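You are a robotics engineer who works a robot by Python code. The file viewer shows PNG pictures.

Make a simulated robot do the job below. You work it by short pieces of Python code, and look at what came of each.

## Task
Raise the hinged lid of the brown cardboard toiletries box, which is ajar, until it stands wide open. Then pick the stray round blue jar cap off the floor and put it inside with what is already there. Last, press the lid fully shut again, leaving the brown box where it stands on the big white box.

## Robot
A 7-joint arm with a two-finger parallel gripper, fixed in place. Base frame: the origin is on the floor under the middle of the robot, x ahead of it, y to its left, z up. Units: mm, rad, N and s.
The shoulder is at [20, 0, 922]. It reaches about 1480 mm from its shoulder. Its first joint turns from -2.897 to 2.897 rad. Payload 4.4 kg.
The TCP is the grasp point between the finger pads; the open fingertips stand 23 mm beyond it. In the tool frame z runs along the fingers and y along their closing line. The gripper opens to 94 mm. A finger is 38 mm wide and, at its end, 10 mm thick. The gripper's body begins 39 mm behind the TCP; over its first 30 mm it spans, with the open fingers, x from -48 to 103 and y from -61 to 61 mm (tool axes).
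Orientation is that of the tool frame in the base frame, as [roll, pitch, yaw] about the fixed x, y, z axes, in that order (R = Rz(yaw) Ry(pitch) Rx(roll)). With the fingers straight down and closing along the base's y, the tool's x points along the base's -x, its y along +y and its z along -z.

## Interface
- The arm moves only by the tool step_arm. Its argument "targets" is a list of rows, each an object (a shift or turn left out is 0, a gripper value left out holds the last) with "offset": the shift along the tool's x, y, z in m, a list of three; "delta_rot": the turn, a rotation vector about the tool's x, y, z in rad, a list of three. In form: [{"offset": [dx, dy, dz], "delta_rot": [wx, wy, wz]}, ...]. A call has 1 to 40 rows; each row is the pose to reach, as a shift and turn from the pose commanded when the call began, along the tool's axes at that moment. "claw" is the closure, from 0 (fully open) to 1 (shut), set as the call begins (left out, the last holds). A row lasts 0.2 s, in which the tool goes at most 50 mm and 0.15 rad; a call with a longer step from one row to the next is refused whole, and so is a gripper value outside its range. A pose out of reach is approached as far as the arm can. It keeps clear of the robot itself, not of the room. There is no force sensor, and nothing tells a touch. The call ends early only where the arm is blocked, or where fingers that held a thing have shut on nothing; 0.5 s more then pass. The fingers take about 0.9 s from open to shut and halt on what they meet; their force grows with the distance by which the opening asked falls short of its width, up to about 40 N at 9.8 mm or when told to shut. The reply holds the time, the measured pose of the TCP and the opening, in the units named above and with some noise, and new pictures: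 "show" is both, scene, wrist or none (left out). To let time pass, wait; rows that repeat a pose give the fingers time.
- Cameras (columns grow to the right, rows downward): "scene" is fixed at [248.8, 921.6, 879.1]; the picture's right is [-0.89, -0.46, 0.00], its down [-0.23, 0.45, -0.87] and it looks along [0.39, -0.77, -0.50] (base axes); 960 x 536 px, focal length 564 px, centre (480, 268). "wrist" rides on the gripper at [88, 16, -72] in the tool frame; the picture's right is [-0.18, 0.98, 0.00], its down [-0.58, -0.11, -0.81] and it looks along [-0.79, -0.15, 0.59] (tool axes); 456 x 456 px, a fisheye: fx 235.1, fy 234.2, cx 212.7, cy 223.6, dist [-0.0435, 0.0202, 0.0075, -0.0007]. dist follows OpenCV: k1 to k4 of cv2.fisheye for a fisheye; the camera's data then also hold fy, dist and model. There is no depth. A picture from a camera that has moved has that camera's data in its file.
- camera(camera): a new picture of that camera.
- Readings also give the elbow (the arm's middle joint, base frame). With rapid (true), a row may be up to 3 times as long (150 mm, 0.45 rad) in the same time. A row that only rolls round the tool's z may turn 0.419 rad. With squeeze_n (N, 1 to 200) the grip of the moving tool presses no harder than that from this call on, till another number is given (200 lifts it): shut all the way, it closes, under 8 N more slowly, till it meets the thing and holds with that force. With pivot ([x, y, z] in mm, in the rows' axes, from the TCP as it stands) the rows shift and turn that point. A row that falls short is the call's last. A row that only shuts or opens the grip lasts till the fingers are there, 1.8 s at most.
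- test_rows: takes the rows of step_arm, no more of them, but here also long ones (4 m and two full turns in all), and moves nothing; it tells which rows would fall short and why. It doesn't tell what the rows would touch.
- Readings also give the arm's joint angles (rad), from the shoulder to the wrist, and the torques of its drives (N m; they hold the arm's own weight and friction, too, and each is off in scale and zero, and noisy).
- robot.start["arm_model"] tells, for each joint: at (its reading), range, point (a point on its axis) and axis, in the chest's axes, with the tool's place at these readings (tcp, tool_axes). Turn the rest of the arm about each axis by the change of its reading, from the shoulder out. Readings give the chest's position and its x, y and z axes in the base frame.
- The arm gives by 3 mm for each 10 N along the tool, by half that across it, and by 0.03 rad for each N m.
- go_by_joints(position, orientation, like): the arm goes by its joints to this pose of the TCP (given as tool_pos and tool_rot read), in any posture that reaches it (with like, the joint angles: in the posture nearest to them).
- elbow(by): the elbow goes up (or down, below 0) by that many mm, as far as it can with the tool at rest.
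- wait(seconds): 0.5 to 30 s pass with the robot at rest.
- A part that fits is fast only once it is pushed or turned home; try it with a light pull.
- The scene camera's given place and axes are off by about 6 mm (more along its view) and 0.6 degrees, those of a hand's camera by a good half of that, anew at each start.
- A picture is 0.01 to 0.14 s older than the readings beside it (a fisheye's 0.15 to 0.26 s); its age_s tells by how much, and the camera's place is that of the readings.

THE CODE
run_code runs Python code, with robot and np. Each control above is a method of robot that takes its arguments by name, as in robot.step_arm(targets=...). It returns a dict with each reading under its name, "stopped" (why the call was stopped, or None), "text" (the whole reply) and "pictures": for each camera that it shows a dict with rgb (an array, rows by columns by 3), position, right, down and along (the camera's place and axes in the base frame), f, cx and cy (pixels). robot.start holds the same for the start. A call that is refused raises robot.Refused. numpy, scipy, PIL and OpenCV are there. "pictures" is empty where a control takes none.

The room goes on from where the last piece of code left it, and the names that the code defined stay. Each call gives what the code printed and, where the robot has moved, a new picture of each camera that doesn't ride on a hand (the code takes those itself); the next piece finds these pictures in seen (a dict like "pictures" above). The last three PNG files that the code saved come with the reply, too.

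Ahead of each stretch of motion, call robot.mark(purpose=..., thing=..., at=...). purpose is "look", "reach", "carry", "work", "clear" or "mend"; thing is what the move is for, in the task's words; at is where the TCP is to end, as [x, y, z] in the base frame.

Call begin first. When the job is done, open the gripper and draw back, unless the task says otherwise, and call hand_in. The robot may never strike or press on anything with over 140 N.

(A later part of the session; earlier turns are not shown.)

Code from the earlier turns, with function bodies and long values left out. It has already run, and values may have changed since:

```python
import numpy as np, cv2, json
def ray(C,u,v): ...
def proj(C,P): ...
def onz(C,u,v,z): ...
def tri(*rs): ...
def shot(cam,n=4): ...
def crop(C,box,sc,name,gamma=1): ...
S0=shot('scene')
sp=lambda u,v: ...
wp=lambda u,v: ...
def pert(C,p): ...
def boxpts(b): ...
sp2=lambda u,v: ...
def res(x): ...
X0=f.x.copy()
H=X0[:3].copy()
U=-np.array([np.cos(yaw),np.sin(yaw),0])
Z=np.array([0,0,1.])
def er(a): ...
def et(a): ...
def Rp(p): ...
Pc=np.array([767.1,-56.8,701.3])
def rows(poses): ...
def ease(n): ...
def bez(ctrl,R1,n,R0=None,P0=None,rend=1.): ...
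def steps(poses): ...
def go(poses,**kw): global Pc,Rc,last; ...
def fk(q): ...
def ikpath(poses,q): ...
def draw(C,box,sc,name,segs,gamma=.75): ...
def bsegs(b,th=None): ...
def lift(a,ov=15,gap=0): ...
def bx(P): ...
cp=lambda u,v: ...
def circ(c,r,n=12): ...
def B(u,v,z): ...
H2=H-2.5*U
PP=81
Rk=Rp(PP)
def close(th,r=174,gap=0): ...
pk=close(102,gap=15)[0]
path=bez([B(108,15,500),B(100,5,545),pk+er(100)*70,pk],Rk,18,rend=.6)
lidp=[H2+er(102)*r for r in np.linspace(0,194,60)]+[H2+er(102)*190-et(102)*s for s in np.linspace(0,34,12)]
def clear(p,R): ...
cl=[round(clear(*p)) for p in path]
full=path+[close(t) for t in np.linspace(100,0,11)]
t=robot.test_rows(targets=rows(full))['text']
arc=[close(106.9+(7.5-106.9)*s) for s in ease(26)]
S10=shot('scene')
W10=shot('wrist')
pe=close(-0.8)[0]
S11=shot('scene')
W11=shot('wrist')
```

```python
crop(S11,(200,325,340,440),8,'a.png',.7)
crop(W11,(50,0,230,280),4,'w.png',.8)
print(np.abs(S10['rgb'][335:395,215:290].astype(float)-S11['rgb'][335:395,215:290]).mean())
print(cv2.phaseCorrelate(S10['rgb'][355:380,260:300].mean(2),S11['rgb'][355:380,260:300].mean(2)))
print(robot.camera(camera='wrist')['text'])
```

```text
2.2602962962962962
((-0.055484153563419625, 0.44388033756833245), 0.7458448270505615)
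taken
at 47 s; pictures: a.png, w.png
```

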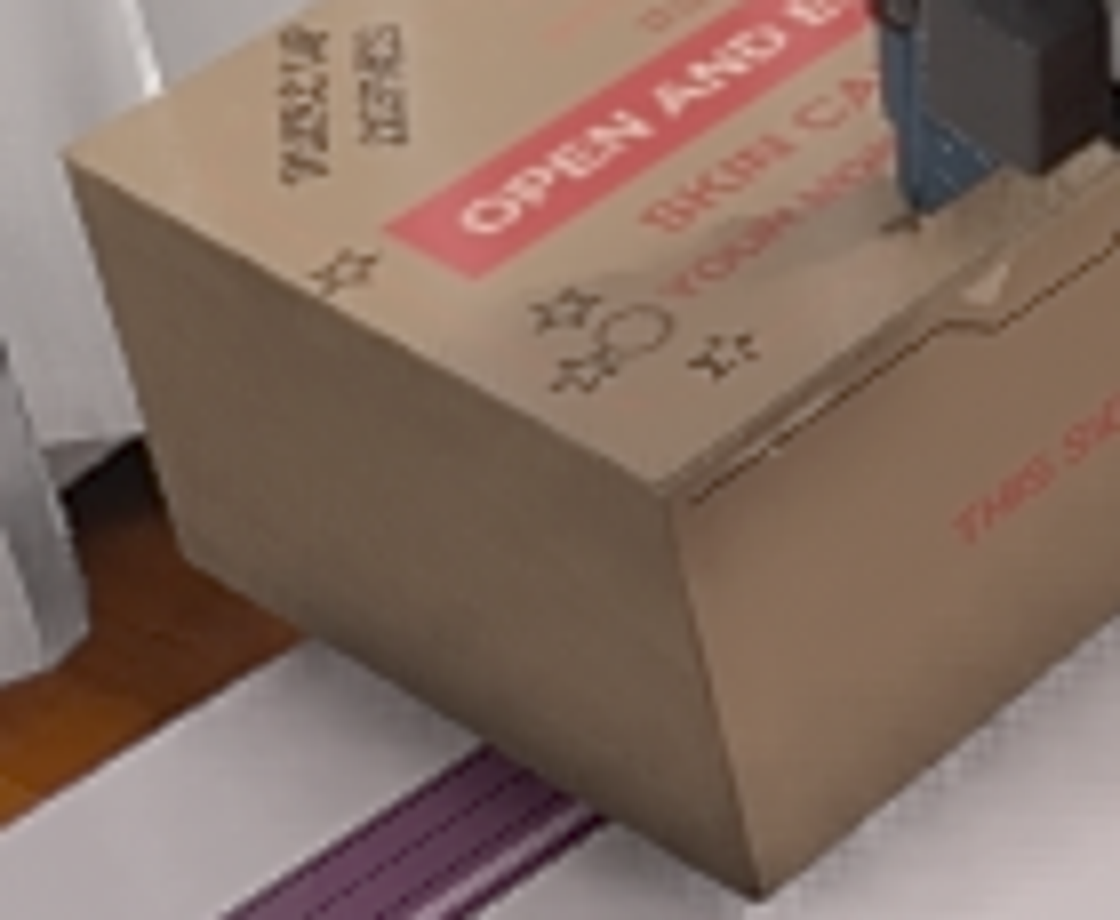

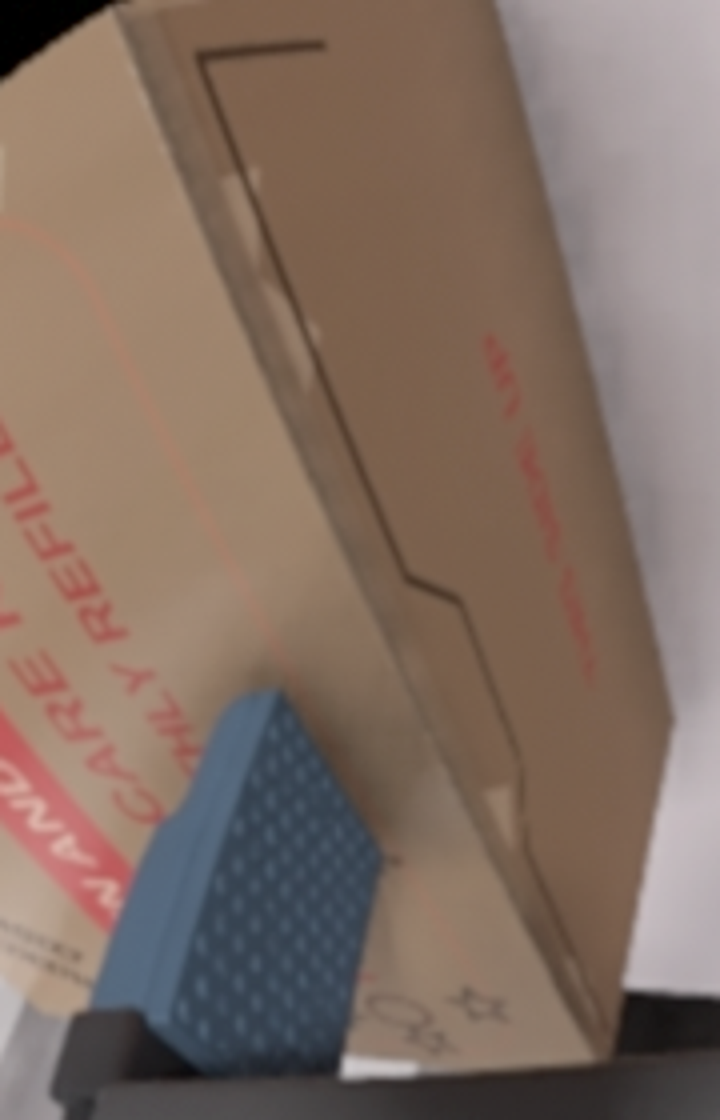

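```python
pf=Pc+Z*170+U*40
robot.mark(purpose='clear',thing='hinged lid of the brown cardboard box',at=pf.round().tolist())
path=bez([Pc+Z*70,pf],Rk,9);print(steps(path));go(path)
S12=shot('scene');W12=shot('wrist')
draw(pert(S12,X0[11:17]),(190,260,410,440),5,'a.png',bsegs(X0,0)[:7]+bsegs(X0,0)[8:])
draw(W12,(0,0,456,300),3,'w.png',[],.7)
print(cv2.phaseCorrelate(S11['rgb'][355:380,260:300].mean(2),S12['rgb'][355:380,260:300].mean(2)))
print(cv2.phaseCorrelate(S0['rgb'][392:440,270:330].mean(2),S12['rgb'][392:440,270:330].mean(2)))
```

```text
(np.float64(29.554518068565343), 3.165740006563275e-17)
t: 49.2
tool_pos: [756.7, 366.8, 460.6]
tool_rot: [-2.985, 0.002, -1.667]
opening: 93.4
joint angles: [-0.48, 0.913, 0.225, 1.751, -0.614, 0.147, -0.391]
joint torques: [0.21, -83.92, -44.21, -12.73, -0.05, -0.24, -0.24]
elbow: [548.1, 276.6, 1229.8]
joints allow a turn about the tool's z of: [3.665, -2.618]
chest position: [-0.0, 0.0, 922.6]
chest axes: [[1.0, 0.0, 0.0], [0.0, 1.0, 0.0], [0.0, 0.0, 1.0]]
stopped None err [-0.767 -0.542  0.825] [ 0.002  0.    -0.   ]
((0.1257939000201027, 0.6871454723750201), 0.7496745482127929)
((0.08547322197689766, 0.11316419443612702), 0.9613264690388598)
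at 49 s; pictures: scene, a.png, w.png
```

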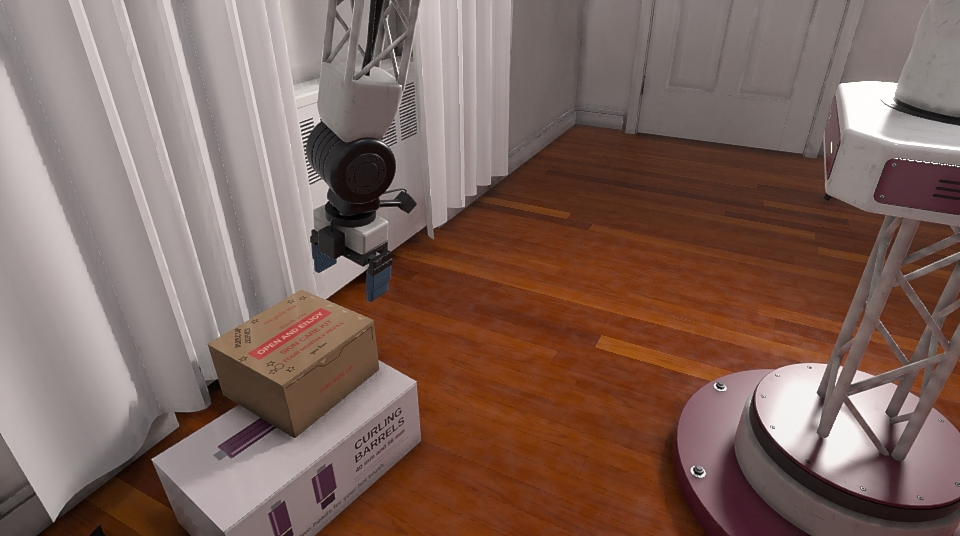

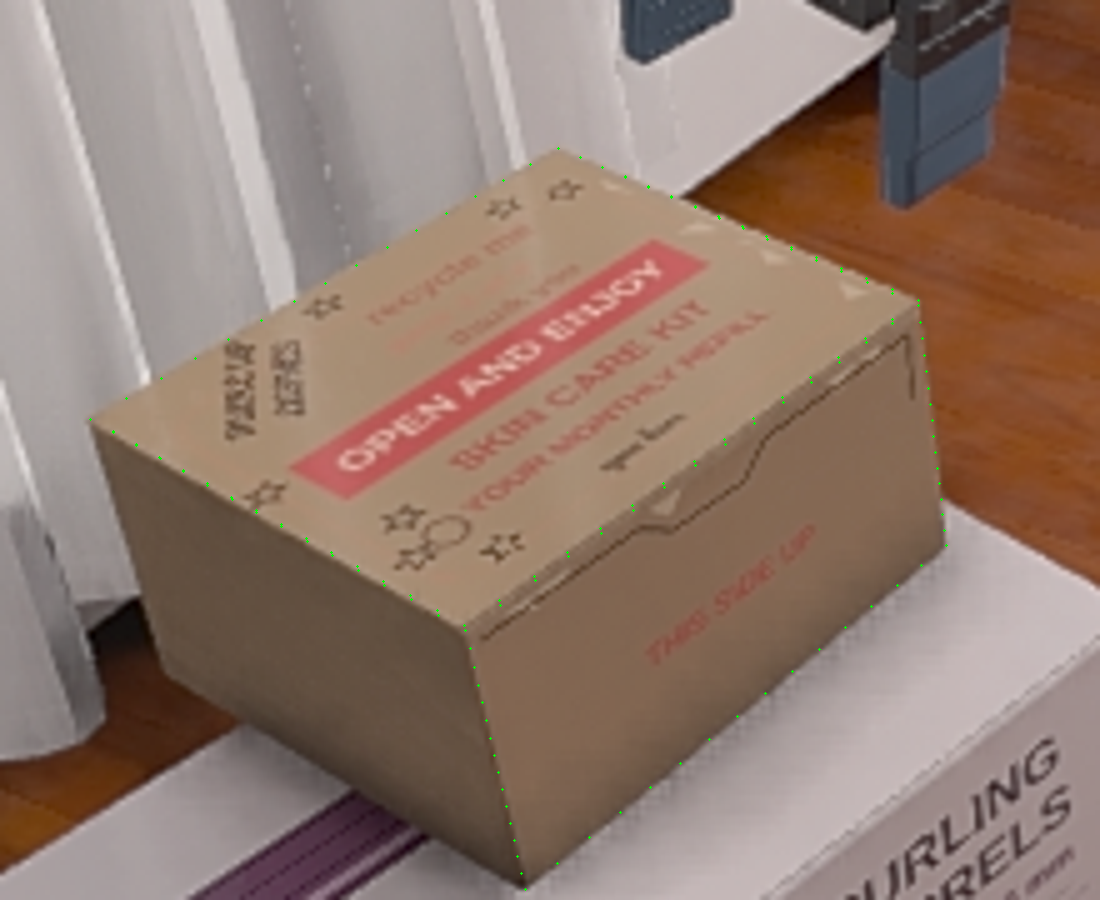

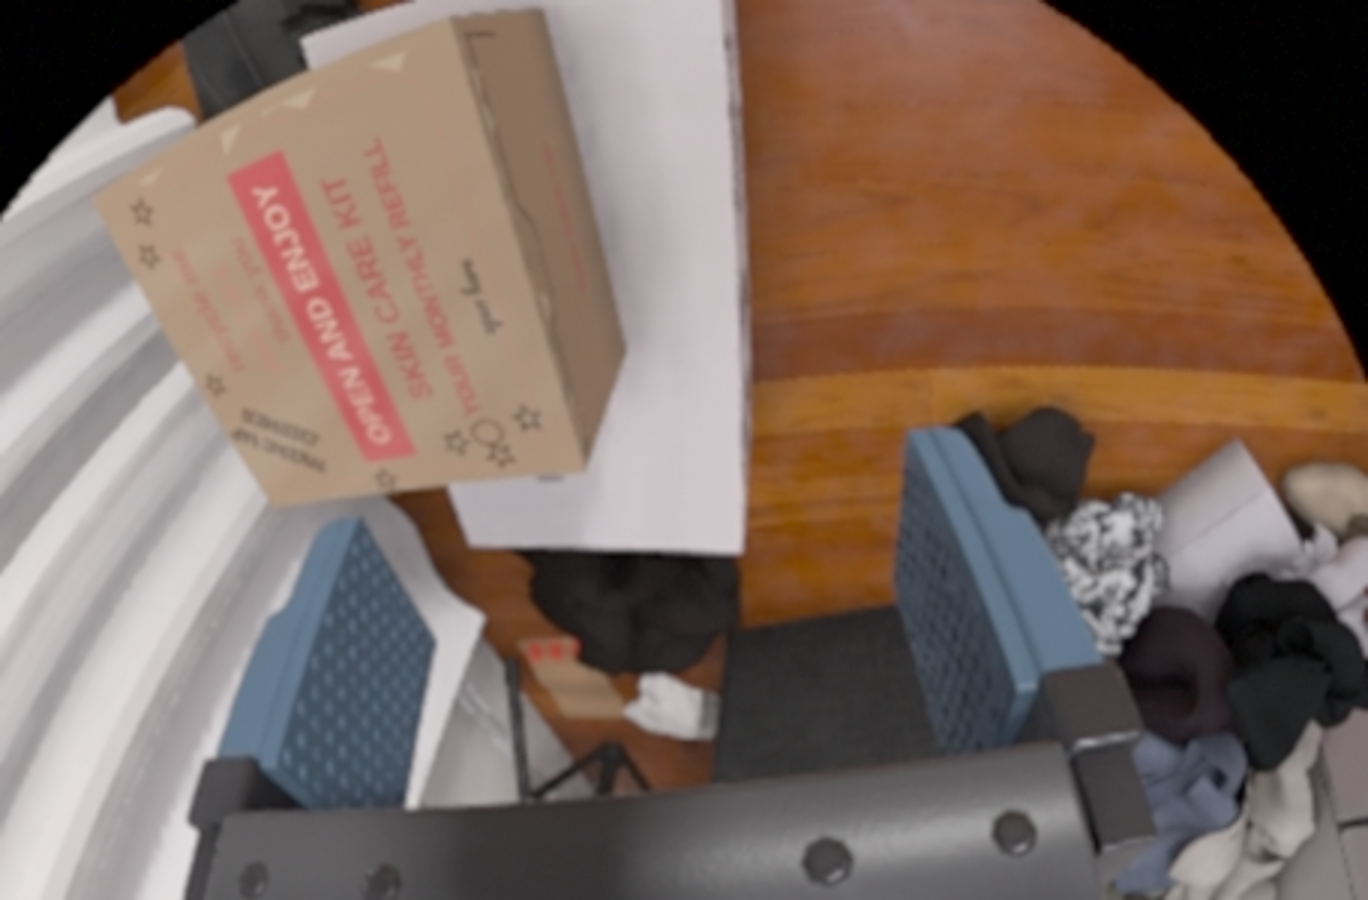

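Request:
hand_in()

```text
Handed in.
```

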